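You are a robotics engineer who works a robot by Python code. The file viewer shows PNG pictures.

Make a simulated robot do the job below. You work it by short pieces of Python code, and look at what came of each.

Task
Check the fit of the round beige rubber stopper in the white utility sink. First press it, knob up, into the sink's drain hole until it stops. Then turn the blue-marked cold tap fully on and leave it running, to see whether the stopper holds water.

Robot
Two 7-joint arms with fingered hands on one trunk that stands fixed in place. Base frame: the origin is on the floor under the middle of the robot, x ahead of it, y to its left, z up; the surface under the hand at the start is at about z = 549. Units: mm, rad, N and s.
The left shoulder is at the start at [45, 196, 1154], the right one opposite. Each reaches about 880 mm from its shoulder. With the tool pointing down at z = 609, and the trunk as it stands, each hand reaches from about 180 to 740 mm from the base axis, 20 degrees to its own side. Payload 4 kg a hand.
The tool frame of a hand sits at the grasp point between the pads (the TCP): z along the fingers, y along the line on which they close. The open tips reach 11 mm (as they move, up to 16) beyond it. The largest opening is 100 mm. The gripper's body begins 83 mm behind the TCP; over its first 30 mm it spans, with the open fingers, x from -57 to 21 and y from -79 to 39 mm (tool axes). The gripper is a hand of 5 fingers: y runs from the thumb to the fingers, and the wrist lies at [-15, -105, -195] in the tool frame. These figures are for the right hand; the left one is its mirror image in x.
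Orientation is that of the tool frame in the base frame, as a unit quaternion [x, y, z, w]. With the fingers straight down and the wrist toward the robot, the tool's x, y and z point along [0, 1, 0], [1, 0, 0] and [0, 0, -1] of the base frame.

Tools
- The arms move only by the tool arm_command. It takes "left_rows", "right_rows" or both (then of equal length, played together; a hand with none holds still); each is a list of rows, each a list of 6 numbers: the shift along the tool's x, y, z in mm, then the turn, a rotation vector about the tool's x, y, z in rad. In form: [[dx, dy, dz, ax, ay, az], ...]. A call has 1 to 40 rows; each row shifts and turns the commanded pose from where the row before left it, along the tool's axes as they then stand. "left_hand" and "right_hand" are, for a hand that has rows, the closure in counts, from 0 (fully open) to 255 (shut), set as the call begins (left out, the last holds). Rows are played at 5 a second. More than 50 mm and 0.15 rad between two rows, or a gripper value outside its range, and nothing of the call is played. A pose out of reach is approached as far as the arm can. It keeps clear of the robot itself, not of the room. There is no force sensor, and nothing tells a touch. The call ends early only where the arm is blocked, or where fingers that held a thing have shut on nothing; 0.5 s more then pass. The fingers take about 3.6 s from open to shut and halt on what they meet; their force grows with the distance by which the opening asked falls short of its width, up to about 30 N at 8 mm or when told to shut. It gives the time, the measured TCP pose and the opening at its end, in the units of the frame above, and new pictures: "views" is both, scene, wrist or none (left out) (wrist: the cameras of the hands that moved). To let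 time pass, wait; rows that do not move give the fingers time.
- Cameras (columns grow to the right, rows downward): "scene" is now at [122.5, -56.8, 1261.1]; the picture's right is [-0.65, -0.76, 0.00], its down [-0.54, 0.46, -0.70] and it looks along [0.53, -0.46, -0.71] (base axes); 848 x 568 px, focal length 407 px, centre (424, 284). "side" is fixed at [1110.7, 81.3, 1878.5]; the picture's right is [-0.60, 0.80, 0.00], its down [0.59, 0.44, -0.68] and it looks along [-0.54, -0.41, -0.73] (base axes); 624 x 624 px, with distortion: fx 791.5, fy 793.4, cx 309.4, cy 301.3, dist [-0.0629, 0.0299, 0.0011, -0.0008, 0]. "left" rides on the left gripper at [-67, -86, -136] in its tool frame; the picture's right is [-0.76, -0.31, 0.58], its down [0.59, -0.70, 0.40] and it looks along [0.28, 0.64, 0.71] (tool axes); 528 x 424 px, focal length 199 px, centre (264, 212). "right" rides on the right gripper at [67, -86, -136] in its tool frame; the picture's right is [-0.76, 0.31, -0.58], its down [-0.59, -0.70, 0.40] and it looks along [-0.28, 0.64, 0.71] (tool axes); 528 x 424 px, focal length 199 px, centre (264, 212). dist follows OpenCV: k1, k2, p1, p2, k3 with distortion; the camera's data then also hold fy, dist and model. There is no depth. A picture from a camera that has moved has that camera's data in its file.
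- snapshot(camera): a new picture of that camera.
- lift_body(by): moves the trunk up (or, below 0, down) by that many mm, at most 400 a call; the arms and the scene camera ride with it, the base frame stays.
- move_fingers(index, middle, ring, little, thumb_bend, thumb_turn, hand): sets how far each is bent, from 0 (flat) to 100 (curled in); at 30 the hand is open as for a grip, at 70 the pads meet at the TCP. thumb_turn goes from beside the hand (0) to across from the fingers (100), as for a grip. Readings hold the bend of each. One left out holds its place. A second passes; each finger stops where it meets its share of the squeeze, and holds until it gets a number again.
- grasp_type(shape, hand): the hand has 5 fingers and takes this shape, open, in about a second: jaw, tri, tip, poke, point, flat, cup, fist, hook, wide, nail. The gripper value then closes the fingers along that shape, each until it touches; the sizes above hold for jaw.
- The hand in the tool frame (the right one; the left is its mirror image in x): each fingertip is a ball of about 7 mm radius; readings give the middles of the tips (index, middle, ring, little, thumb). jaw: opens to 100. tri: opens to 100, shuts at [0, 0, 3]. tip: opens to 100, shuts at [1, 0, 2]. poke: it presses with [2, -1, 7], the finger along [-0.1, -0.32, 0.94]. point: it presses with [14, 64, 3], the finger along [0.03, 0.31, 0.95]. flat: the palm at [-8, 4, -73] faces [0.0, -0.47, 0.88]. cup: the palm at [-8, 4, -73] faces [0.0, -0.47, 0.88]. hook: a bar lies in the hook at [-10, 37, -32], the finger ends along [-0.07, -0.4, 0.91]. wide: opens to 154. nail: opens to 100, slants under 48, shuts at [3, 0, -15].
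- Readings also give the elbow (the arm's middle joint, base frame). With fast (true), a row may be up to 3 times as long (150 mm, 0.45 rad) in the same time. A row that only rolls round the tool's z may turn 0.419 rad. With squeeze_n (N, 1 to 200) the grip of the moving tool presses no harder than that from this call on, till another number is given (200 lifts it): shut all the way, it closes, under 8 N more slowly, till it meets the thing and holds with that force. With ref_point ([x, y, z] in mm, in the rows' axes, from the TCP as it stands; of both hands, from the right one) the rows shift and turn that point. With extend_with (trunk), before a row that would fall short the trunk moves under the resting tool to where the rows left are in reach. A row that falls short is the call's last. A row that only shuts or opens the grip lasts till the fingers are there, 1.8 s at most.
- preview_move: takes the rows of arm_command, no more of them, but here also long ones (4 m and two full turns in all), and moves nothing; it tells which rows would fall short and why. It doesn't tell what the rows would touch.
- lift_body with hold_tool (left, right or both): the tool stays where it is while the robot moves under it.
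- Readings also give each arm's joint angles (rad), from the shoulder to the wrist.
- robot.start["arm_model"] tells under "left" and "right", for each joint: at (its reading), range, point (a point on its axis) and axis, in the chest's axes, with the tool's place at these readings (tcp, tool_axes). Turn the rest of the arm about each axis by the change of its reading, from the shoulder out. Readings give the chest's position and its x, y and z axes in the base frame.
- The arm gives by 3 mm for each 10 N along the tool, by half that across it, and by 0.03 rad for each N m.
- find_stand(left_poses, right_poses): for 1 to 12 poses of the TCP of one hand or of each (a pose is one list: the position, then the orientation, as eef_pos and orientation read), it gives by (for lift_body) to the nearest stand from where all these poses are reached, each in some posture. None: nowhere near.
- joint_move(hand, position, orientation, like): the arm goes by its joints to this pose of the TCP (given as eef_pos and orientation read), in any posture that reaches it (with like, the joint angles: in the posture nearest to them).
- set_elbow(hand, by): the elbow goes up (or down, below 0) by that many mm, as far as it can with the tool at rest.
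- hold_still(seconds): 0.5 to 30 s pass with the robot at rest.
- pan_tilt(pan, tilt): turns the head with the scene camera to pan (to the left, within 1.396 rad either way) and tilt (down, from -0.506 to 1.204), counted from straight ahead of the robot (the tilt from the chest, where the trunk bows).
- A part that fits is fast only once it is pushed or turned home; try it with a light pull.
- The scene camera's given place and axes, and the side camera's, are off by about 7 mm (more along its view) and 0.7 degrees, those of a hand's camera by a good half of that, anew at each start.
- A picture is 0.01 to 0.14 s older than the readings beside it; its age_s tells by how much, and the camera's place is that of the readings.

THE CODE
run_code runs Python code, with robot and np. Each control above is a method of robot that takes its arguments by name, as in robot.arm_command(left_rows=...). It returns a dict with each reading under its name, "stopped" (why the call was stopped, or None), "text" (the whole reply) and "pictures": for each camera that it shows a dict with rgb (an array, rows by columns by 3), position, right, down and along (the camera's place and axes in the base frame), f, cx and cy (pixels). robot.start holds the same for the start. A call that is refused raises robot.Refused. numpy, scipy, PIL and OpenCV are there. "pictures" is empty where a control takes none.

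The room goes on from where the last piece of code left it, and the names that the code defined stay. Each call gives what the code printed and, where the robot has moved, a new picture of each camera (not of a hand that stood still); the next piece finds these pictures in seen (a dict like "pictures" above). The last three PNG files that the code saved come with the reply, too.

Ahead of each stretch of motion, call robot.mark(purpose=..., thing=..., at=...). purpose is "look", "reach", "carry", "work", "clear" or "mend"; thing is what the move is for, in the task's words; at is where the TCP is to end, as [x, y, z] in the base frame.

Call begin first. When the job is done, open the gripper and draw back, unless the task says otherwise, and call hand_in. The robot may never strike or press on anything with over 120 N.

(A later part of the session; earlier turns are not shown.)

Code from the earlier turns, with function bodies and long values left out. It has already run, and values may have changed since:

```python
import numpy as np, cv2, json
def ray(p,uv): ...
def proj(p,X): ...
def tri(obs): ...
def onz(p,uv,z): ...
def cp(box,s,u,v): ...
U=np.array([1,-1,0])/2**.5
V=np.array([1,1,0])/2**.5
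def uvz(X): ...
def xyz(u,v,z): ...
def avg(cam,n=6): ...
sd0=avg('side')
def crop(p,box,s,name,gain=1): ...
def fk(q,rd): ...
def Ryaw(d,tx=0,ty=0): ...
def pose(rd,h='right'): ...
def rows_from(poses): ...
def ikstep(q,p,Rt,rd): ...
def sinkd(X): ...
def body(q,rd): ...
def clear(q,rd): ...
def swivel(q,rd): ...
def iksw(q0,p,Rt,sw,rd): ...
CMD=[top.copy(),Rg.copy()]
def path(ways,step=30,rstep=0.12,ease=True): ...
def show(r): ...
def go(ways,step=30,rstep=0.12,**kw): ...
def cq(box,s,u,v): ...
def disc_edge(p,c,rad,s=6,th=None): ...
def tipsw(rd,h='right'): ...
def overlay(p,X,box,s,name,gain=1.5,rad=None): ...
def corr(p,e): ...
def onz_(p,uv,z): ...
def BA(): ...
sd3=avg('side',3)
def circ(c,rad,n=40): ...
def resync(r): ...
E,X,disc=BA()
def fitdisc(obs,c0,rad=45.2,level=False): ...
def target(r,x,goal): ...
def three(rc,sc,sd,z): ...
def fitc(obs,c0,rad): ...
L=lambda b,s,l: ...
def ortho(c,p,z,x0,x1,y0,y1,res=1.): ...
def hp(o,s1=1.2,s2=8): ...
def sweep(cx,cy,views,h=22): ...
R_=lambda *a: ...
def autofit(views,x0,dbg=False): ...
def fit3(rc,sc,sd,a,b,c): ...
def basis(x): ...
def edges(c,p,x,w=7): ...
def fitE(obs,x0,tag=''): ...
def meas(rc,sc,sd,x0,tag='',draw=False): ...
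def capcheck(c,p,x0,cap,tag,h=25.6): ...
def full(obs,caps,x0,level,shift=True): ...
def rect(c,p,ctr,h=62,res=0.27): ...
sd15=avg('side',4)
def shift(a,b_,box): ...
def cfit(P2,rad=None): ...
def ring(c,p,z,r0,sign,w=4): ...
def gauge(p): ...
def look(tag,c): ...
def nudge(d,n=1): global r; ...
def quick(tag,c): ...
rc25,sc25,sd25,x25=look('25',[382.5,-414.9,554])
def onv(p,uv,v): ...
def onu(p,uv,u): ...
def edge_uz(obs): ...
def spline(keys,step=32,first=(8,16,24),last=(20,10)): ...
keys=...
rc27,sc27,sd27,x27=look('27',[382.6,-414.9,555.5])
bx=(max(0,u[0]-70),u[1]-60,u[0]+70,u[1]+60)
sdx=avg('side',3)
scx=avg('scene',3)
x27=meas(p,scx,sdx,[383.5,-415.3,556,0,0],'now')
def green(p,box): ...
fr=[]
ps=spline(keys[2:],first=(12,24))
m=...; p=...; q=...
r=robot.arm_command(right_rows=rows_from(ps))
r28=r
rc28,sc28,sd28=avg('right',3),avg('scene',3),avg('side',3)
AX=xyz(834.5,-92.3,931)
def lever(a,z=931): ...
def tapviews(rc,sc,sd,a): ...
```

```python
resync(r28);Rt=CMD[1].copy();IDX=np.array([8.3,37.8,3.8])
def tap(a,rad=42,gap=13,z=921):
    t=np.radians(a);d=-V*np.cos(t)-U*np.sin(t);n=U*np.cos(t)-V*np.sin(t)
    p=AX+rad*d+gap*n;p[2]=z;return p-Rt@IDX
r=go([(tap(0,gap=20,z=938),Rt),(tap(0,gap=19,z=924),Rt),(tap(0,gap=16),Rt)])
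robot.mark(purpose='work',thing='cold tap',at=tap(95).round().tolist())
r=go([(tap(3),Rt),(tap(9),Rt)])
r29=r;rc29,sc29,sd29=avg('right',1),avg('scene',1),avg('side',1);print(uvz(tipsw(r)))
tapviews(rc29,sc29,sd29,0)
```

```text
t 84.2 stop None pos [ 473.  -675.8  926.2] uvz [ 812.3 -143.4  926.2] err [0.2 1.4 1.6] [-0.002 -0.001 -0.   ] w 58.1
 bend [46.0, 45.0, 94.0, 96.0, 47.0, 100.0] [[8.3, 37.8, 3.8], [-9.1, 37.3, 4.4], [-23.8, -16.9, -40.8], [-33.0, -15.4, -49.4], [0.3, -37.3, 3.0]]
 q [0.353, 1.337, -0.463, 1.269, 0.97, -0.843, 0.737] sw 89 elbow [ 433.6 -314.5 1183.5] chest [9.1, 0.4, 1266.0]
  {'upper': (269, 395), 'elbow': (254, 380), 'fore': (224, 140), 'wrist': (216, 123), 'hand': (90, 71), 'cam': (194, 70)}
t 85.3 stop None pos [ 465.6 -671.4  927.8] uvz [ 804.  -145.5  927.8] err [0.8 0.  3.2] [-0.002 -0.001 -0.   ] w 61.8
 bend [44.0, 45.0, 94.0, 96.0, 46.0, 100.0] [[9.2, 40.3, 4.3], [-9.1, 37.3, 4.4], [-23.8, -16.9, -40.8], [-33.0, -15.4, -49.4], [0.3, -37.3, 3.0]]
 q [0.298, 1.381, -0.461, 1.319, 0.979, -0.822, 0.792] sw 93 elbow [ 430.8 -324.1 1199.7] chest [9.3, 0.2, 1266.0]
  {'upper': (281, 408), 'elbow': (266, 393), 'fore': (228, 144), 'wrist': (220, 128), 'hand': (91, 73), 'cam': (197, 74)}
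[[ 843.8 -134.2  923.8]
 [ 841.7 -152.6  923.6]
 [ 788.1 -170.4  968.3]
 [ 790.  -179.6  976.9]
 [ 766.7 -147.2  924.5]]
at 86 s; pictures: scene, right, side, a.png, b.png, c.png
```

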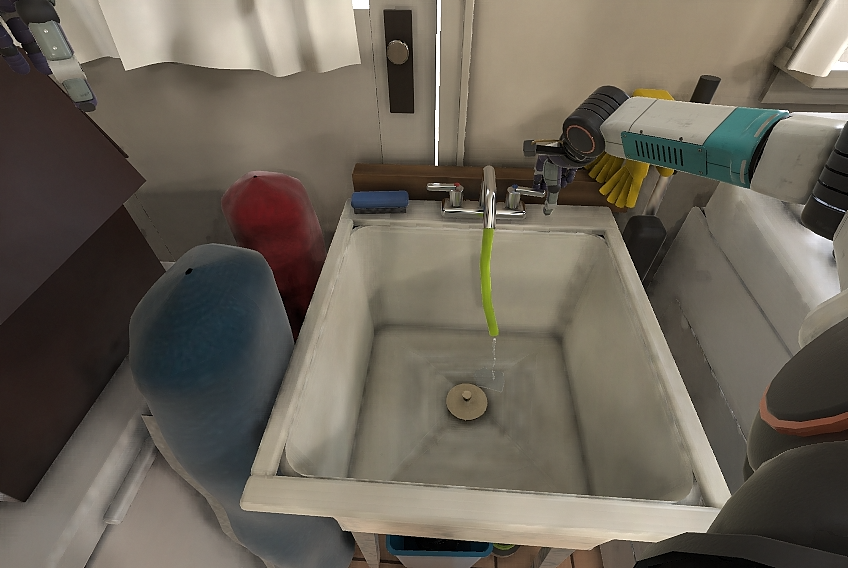

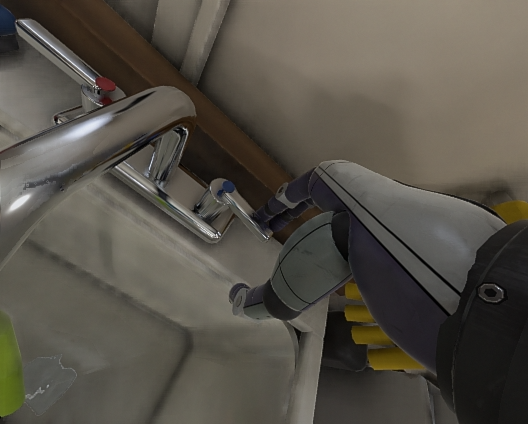

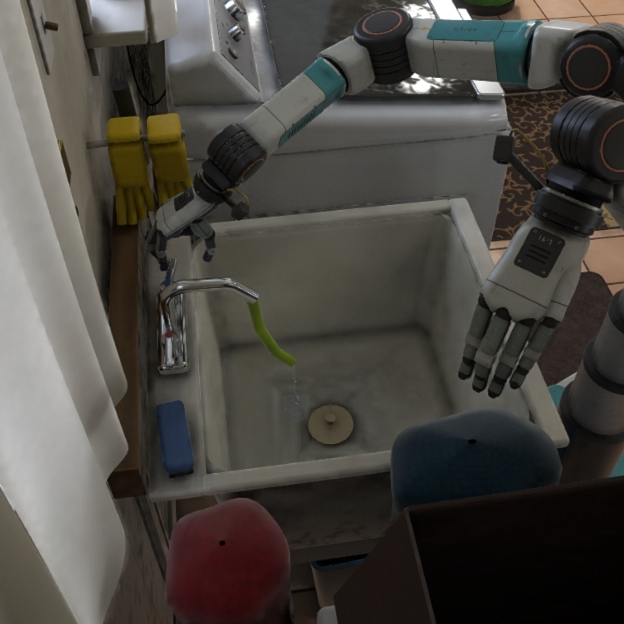

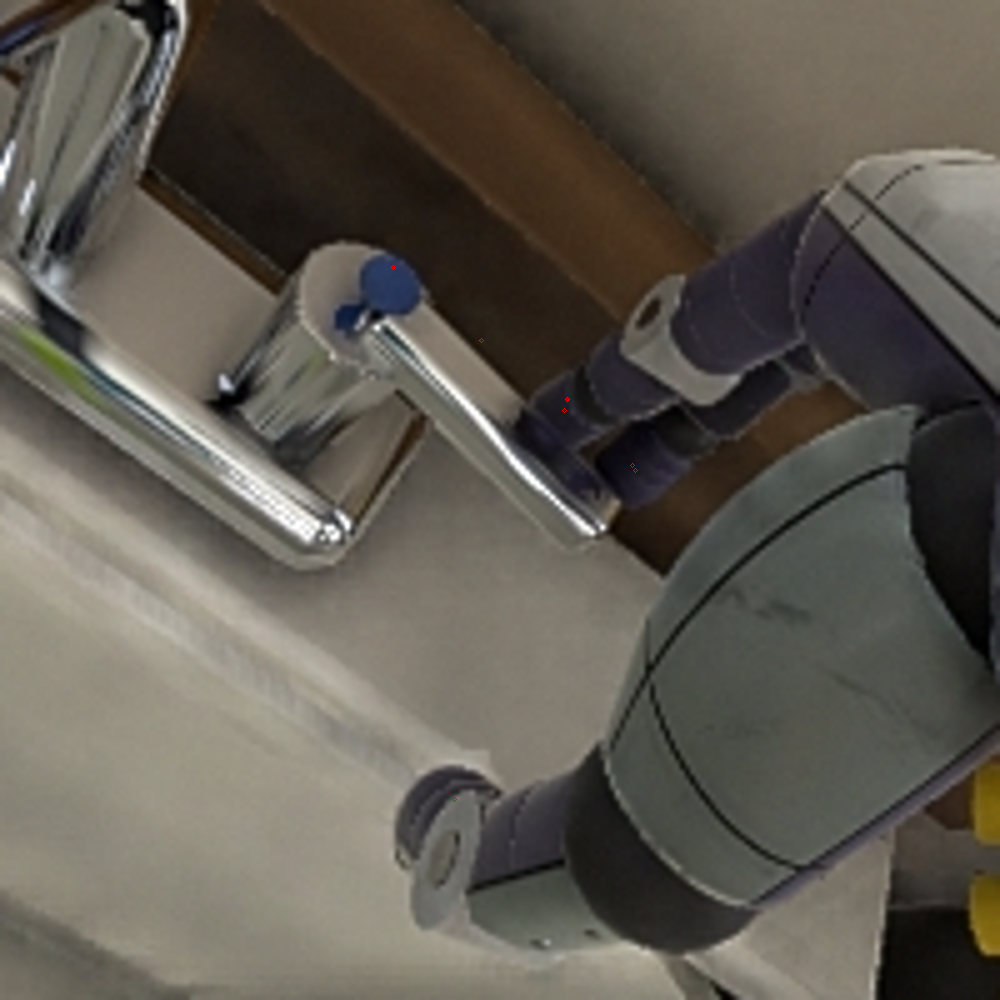

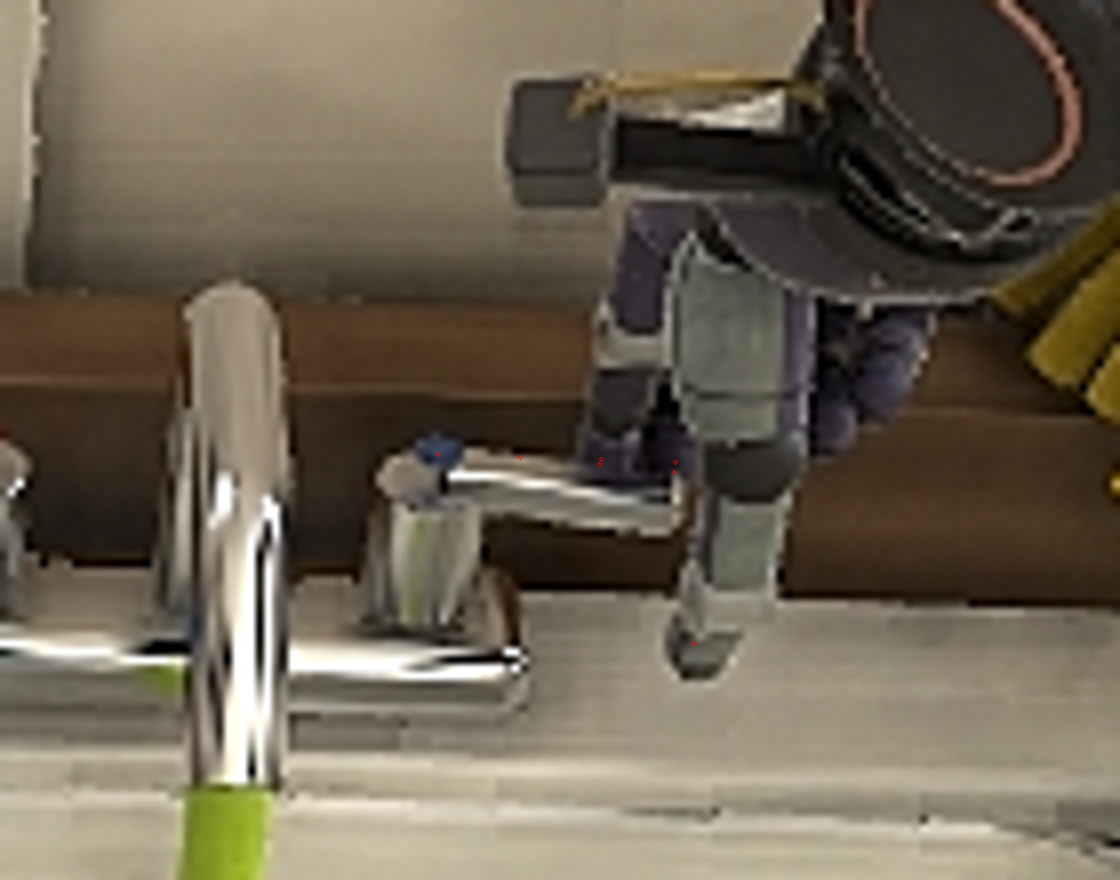

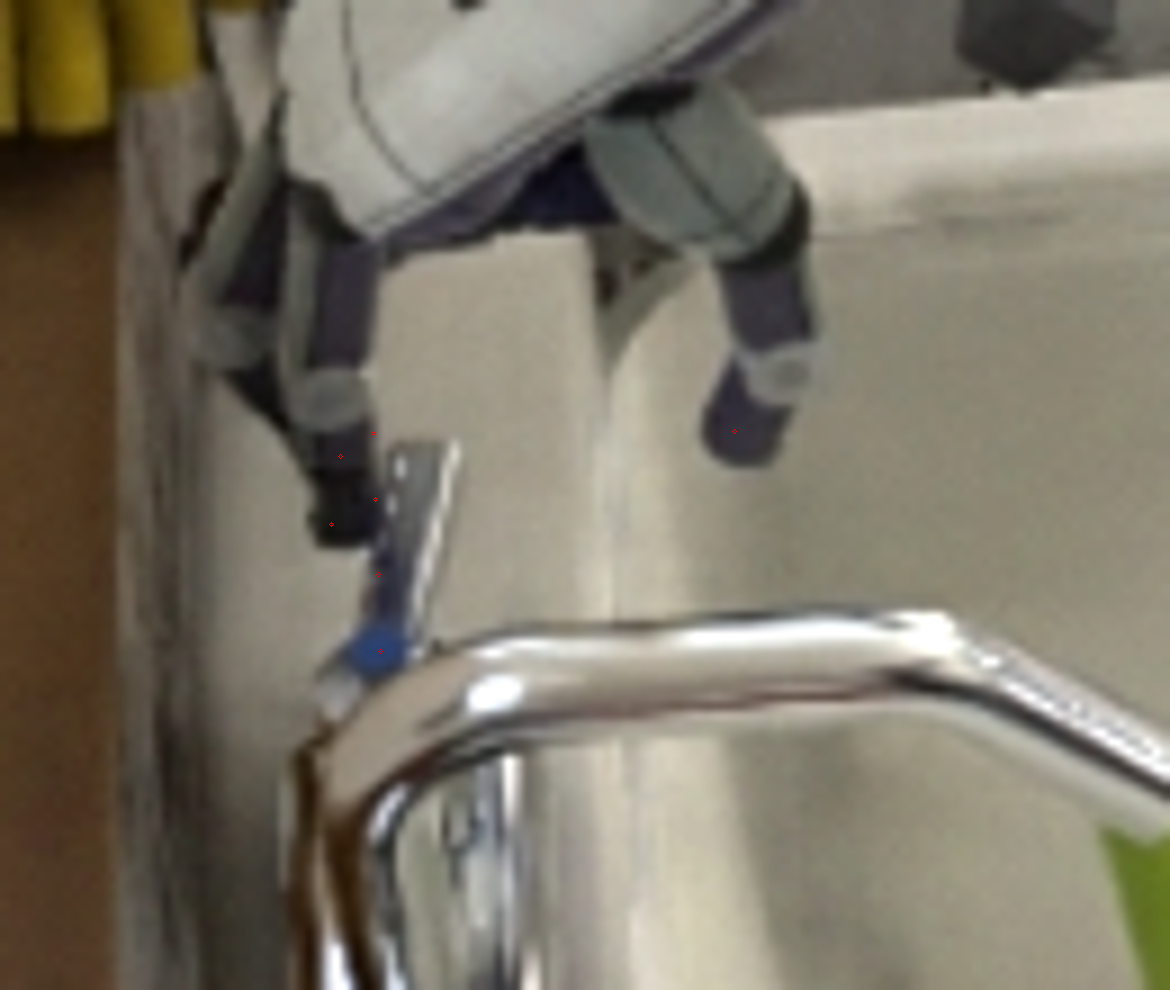

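```python
import inspect
print(CMD[0],uvz(CMD[0]))
for a in range(0,111,10): print(a,uvz(tap(a)))
print(Rt)
```

```text
[ 464.8005113  -671.43472356  924.55402343] [ 803.4 -146.1  924.6]
0 [ 810.2 -144.6  924.6]
10 [ 802.7 -146.2  924.6]
20 [ 795.  -146.5  924.6]
30 [ 787.4 -145.5  924.6]
40 [ 780.1 -143.1  924.6]
50 [ 773.4 -139.6  924.6]
60 [ 767.3 -134.9  924.6]
70 [ 762.1 -129.2  924.6]
80 [ 758.1 -122.7  924.6]
90 [ 755.2 -115.6  924.6]
100 [ 753.6 -108.1  924.6]
110 [ 753.3 -100.4  924.6]
[[ 0.6690215   0.74319872  0.00811738]
 [ 0.74321471 -0.66905147  0.00142649]
 [ 0.00649111  0.00507861 -0.99996604]]
at 86 s; pictures: none, as the robot has not moved
```

```python
robot.mark(purpose='work',thing='blue-marked cold tap',at=[float(x) for x in tap(90,z=919)])
r=go([(tap(a,z=919),Rt) for a in range(18,91,9)],views='both')
print(r['pictures'].keys())
rc,sc,sd=avg('right',1),avg('scene',1),avg('side',1)
tapviews(rc,sc,sd,90)
```

```text
t 89.1 stop None pos [ 450.2 -618.5  923.1] uvz [ 755.7 -119.   923.1] err [-2.  -2.8  0.5] [-0.003  0.003 -0.015] w 60.6
 bend [45.0, 45.0, 94.0, 96.0, 46.0, 100.0] [[7.0, 38.0, 3.8], [-9.1, 37.3, 4.4], [-23.8, -16.9, -40.8], [-33.0, -15.4, -49.4], [0.3, -37.3, 3.0]]
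 q [0.173, 1.48, -0.478, 1.56, 0.867, -0.838, 1.105] sw 101 elbow [ 423.6 -333.8 1226.9] chest [9.1, -1.9, 1265.3]
  {'upper': (307, 433), 'elbow': (292, 418), 'fore': (242, 137), 'wrist': (234, 128), 'hand': (86, 46), 'cam': (212, 80)}
dict_keys(['scene', 'right'])
at 90 s; pictures: scene, right, side, a.png, b.png, c.png
```

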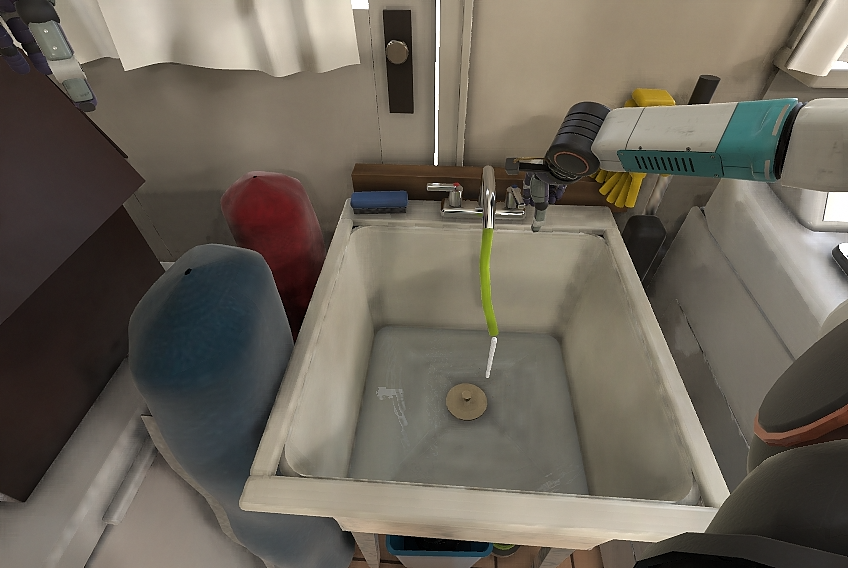

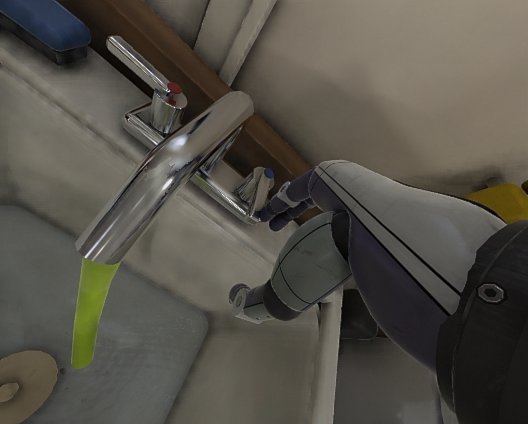

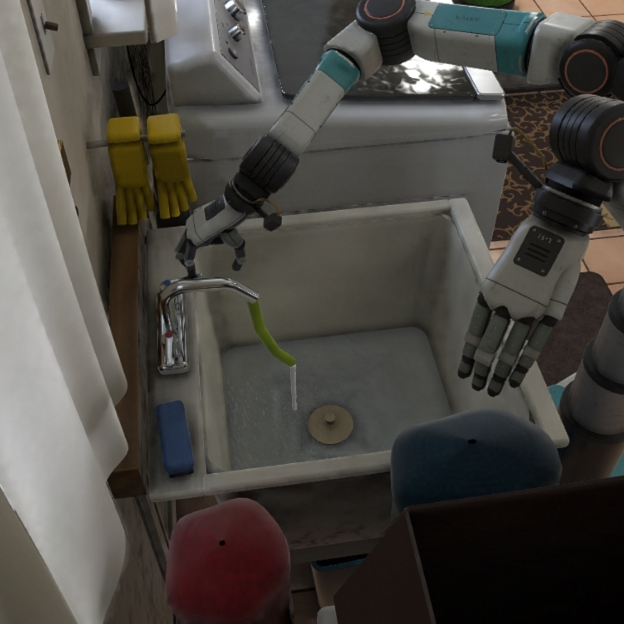

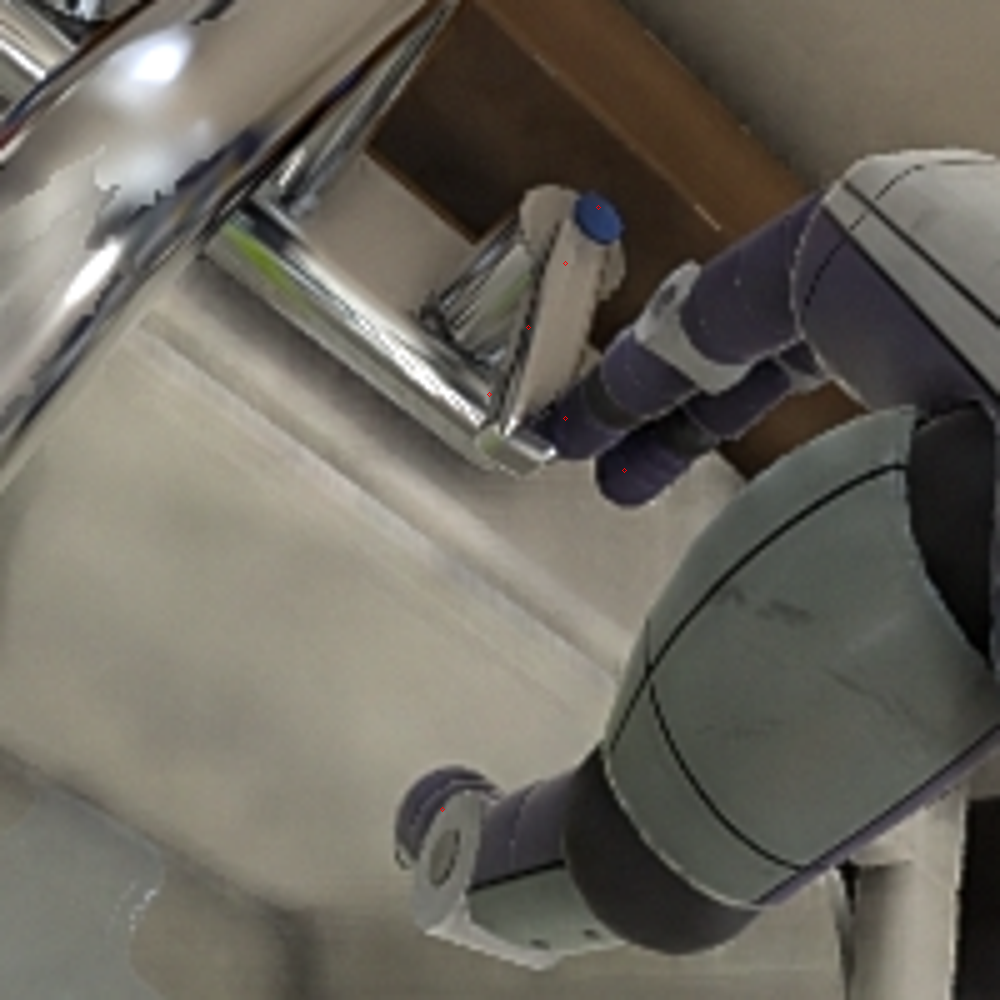

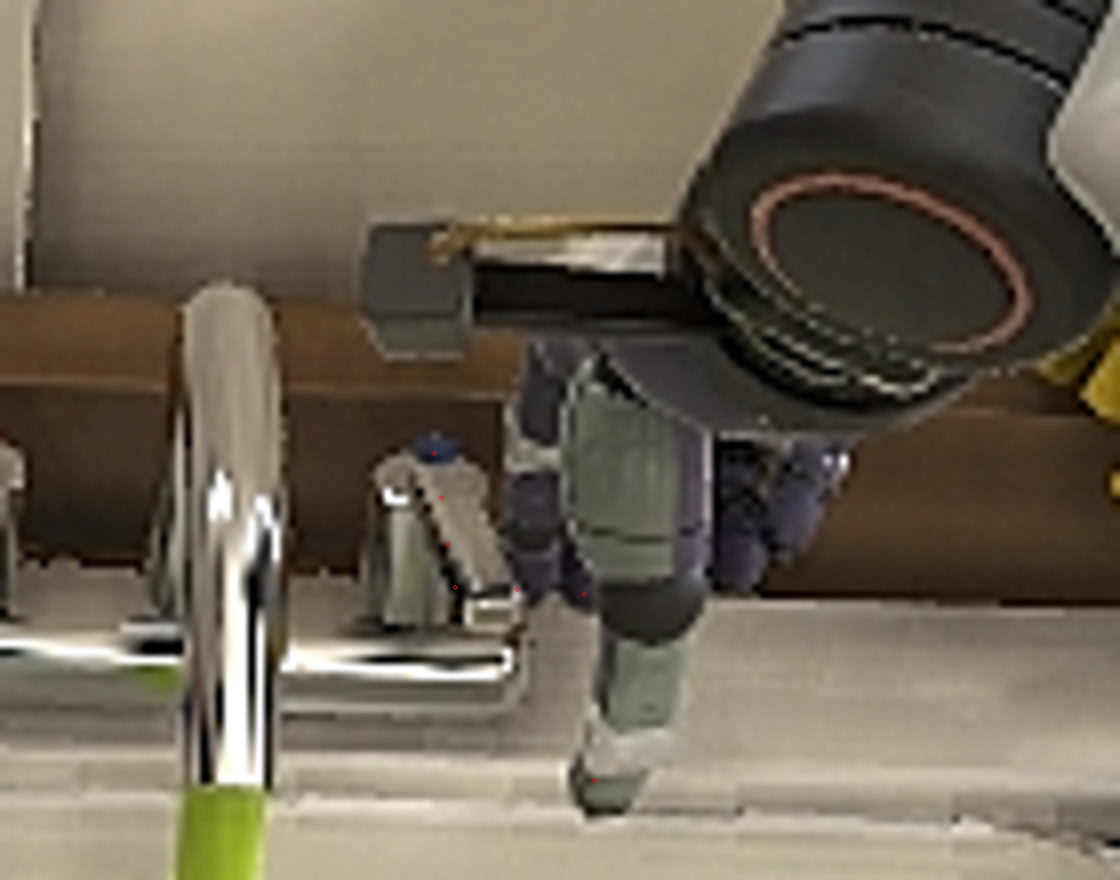

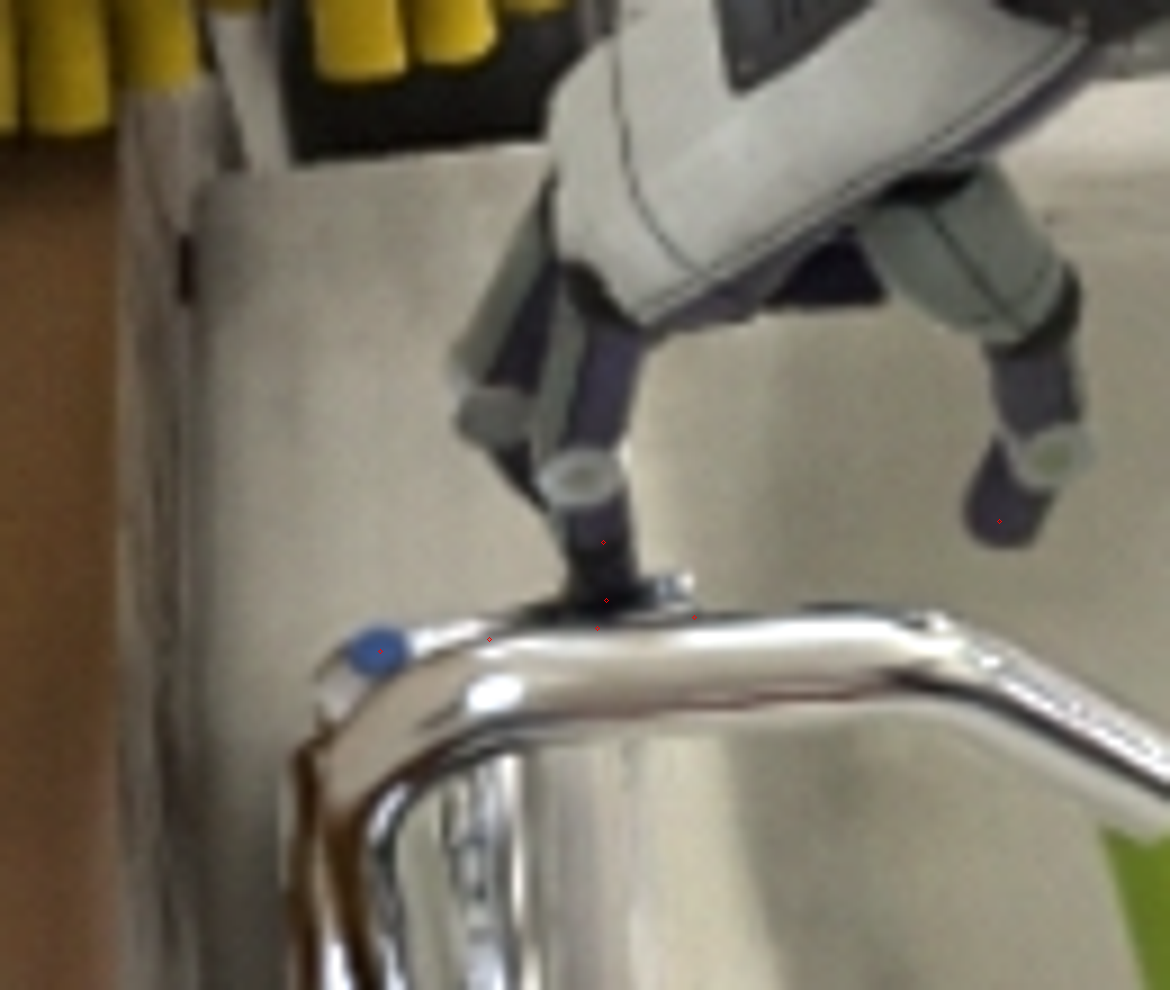

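```python
def ang(P):
    d=P-AX; return np.degrees(np.arctan2(-d@U,-d@V)), np.hypot(d[0],d[1])
P=onz(corr(rc,E[2]),150+528/5-0.5,130+443/5-0.5,931) if 'u' in inspect.signature(onz).parameters or len(inspect.signature(onz).parameters)==4 else onz(corr(rc,E[2]),(150+528/5-0.5,130+443/5-0.5),931)
print(P,ang(P))
rc0,sc0,sd0=rc,sc,sd
r0=r
tapviews(rc,sc,sd,80)
```

```text
[ 475.  -618.8  931. ] (np.float64(81.26566795381596), np.float64(61.78309681561514))
at 90 s; pictures: a.png, b.png, c.png
```

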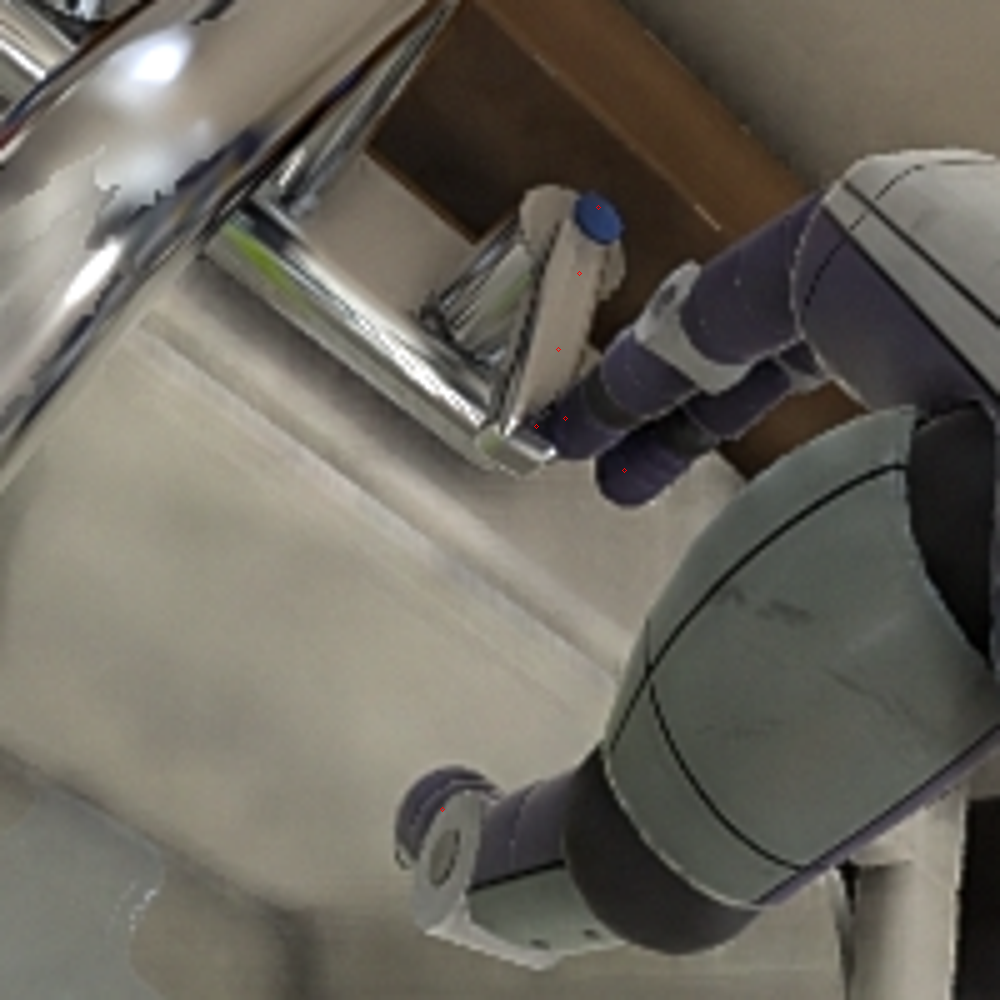

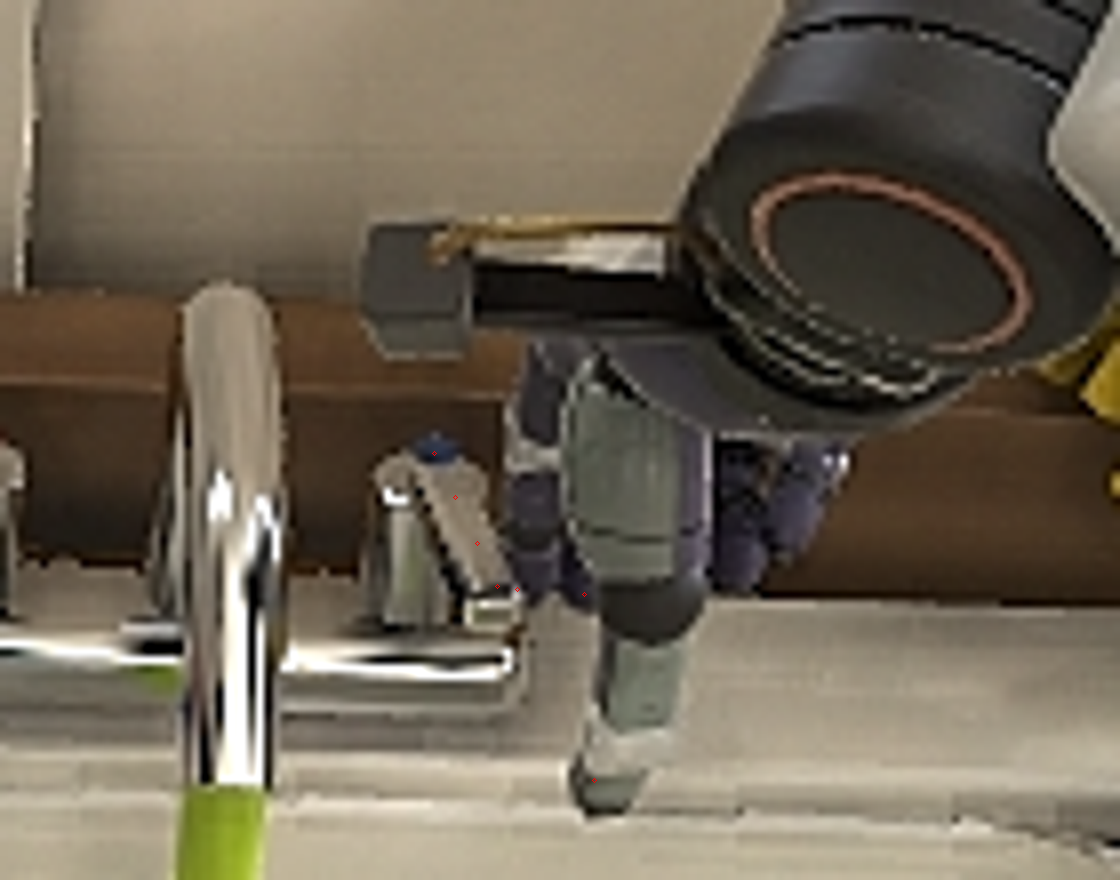

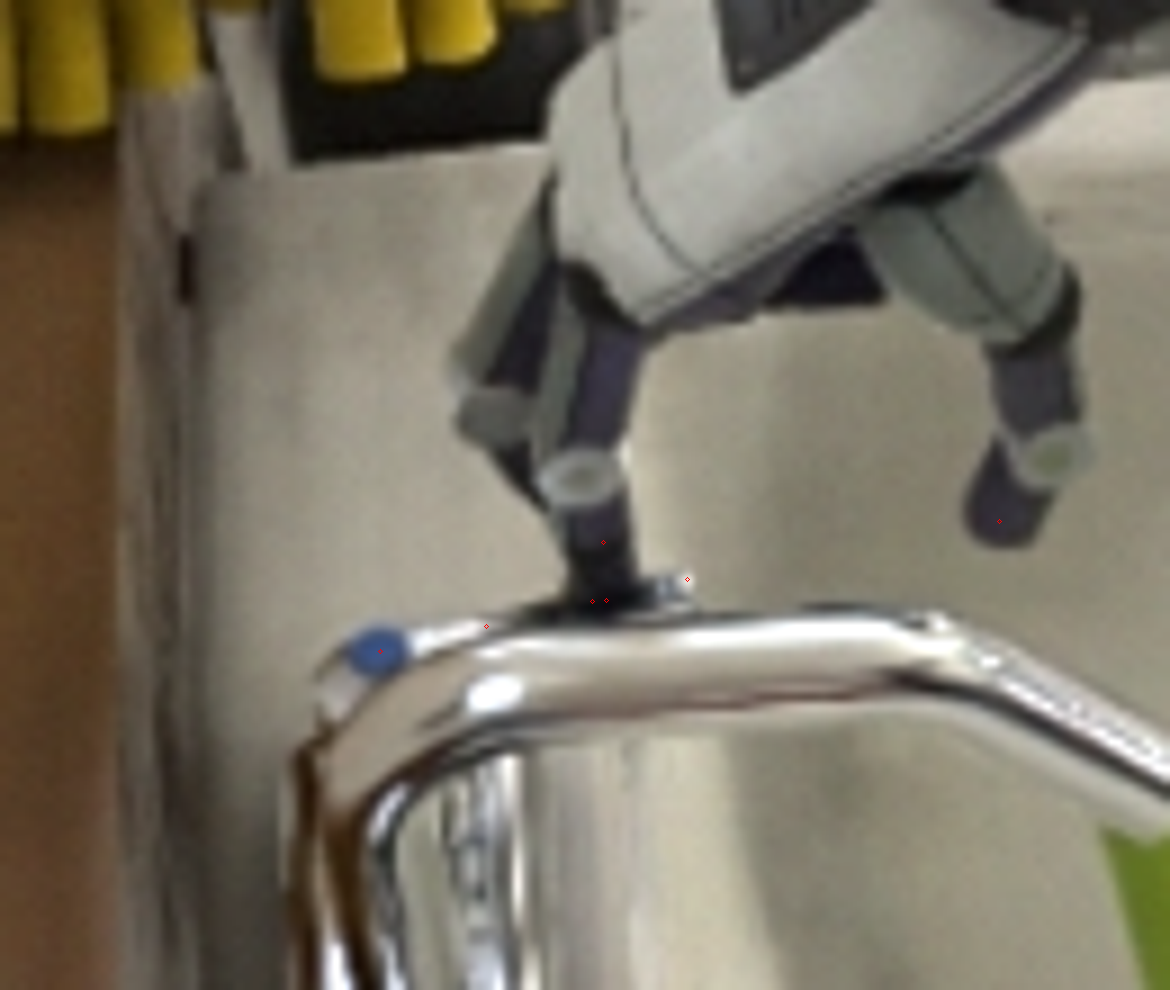

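```python
robot.mark(purpose='work',thing='blue-marked cold tap',at=[float(x) for x in tap(95,z=919)])
r=go([(tap(95,z=919),Rt)])
rc,sc,sd=avg('right',1),avg('scene',1),avg('side',1)
tapviews(rc,sc,sd,80)
```

```text
t 90.3 stop None pos [ 449.4 -619.9  924.1] uvz [ 756.1 -120.6  924.1] err [-4.8 -7.5  1.5] [-0.011  0.006 -0.023] w 61.4
 bend [45.0, 45.0, 94.0, 96.0, 46.0, 100.0] [[8.5, 37.5, 3.6], [-9.1, 37.3, 4.4], [-23.8, -16.9, -40.8], [-33.0, -15.4, -49.4], [0.3, -37.3, 3.0]]
 q [0.18, 1.473, -0.475, 1.562, 0.855, -0.859, 1.114] sw 100 elbow [ 420.7 -335.2 1224.5] chest [9.1, -2.4, 1266.4]
  {'upper': (306, 432), 'elbow': (291, 417), 'fore': (243, 137), 'wrist': (236, 128), 'hand': (88, 46), 'cam': (213, 80)}
at 90 s; pictures: scene, side, a.png, b.png, c.png
```

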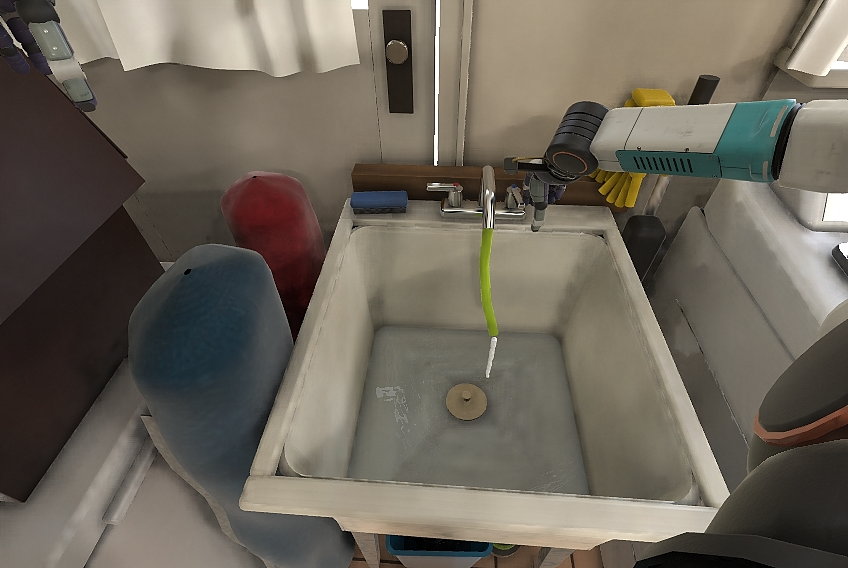

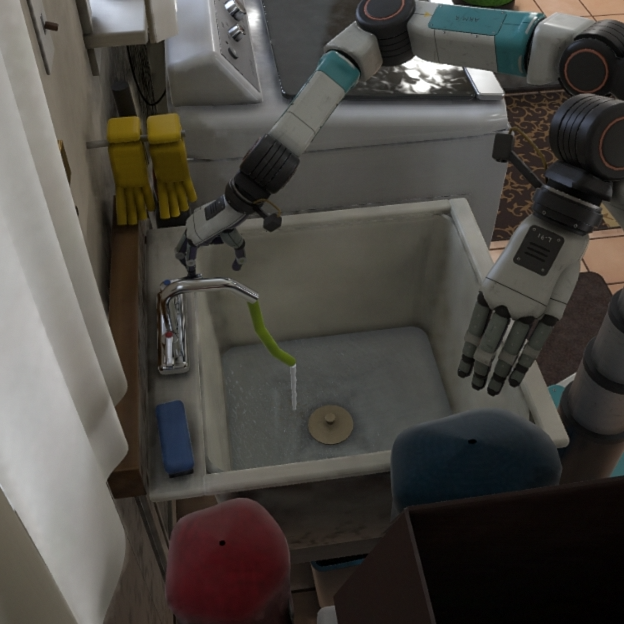

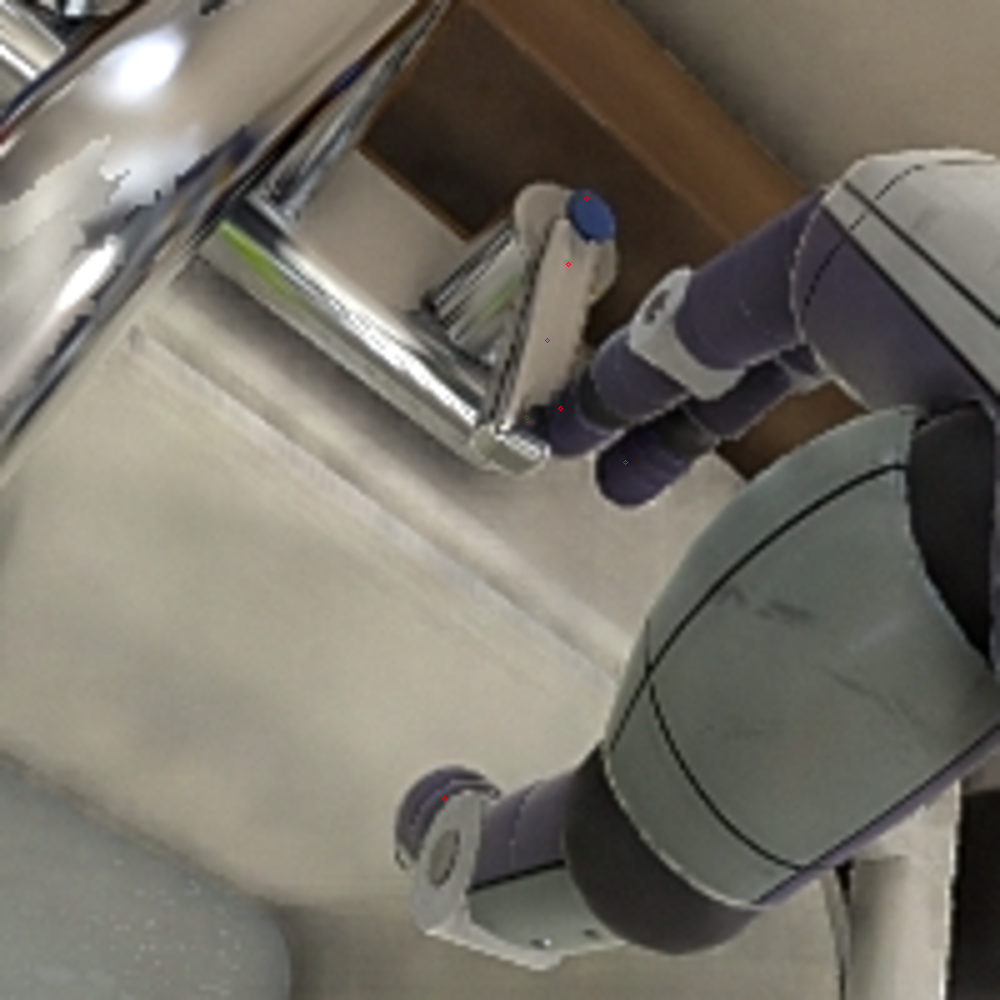

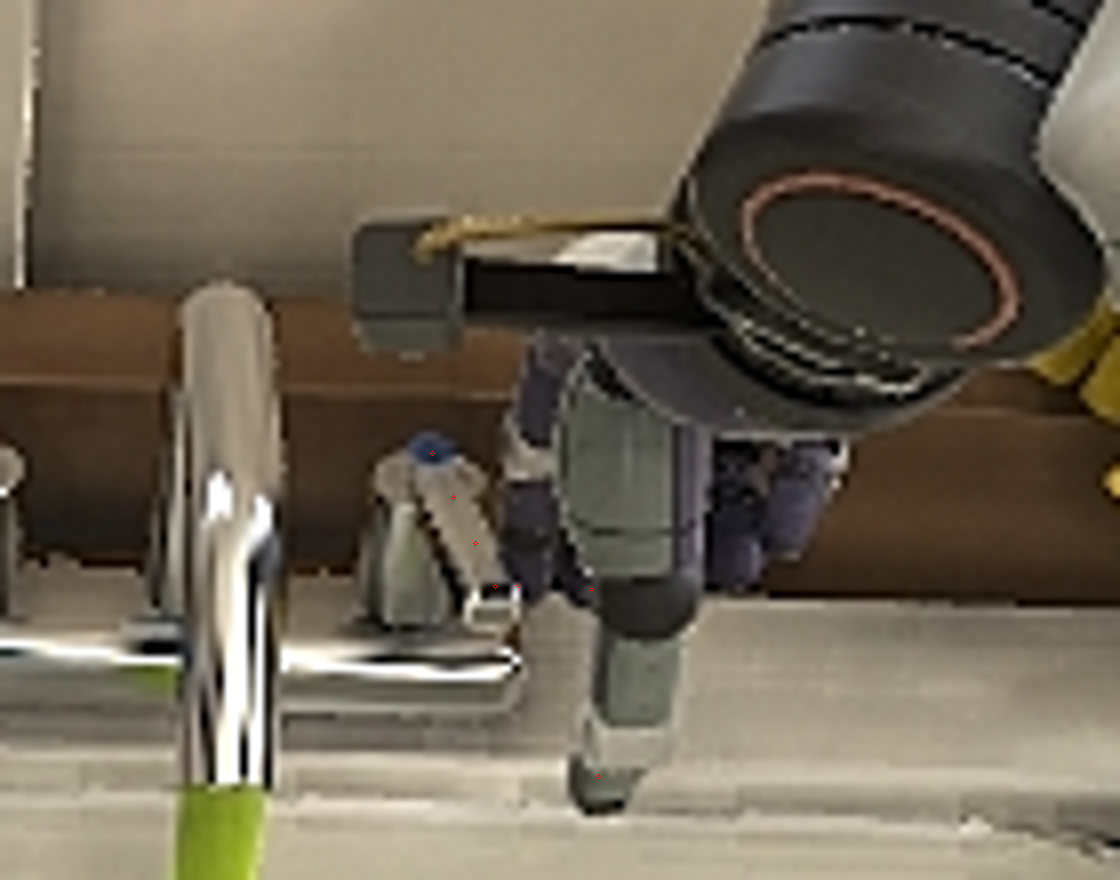

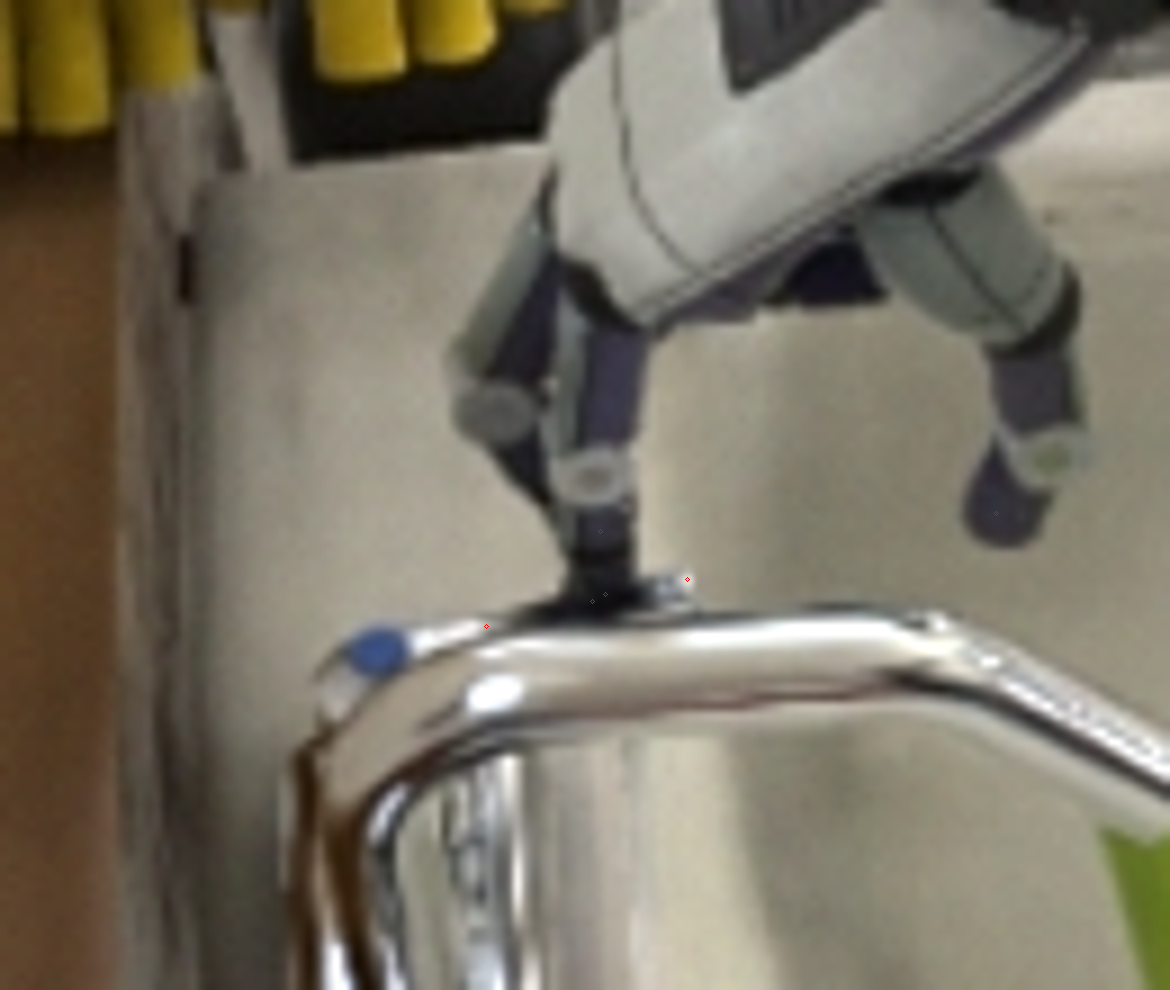

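```python
end=xyz(640,-175,1050)
robot.mark(purpose='clear',thing='blue-marked cold tap',at=[float(x) for x in end])
r=go([(xyz(755,-124,924),Rt),(xyz(753,-137,936),Rt),(xyz(745,-147,962),Rt),(xyz(727,-155,992),Rt),(xyz(698,-163,1019),Rt),(xyz(665,-170,1039),Rt),(end,Rt)],step=45,right_hand=0,views='both')
rc,sc,sd=avg('right',1),avg('scene',1),avg('side',1)
tapviews(rc,sc,sd,80)
```

```text
t 92.3 stop None pos [ 330.1 -573.4 1051.7] uvz [ 638.9 -172.  1051.7] err [1.3 2.9 1.7] [-0.003  0.001  0.003] w 100.2
 bend [30.0, 30.0, 94.0, 96.0, 26.0, 98.0] [[9.1, 55.7, 0.3], [-9.6, 57.8, 3.7], [-23.8, -16.9, -40.8], [-33.0, -15.4, -49.4], [0.0, -57.6, 3.1]]
 q [0.351, 2.196, -0.923, 2.101, 1.009, -0.541, 1.473] sw 134 elbow [ 338.1 -351.9 1446.1] chest [9.6, 1.1, 1266.9]
  {'upper': (407, 583), 'elbow': (512, 611), 'fore': (347, 316), 'wrist': (331, 312), 'hand': (232, 171), 'cam': (349, 264)}
at 93 s; pictures: scene, right, side, a.png, b.png, c.png
```

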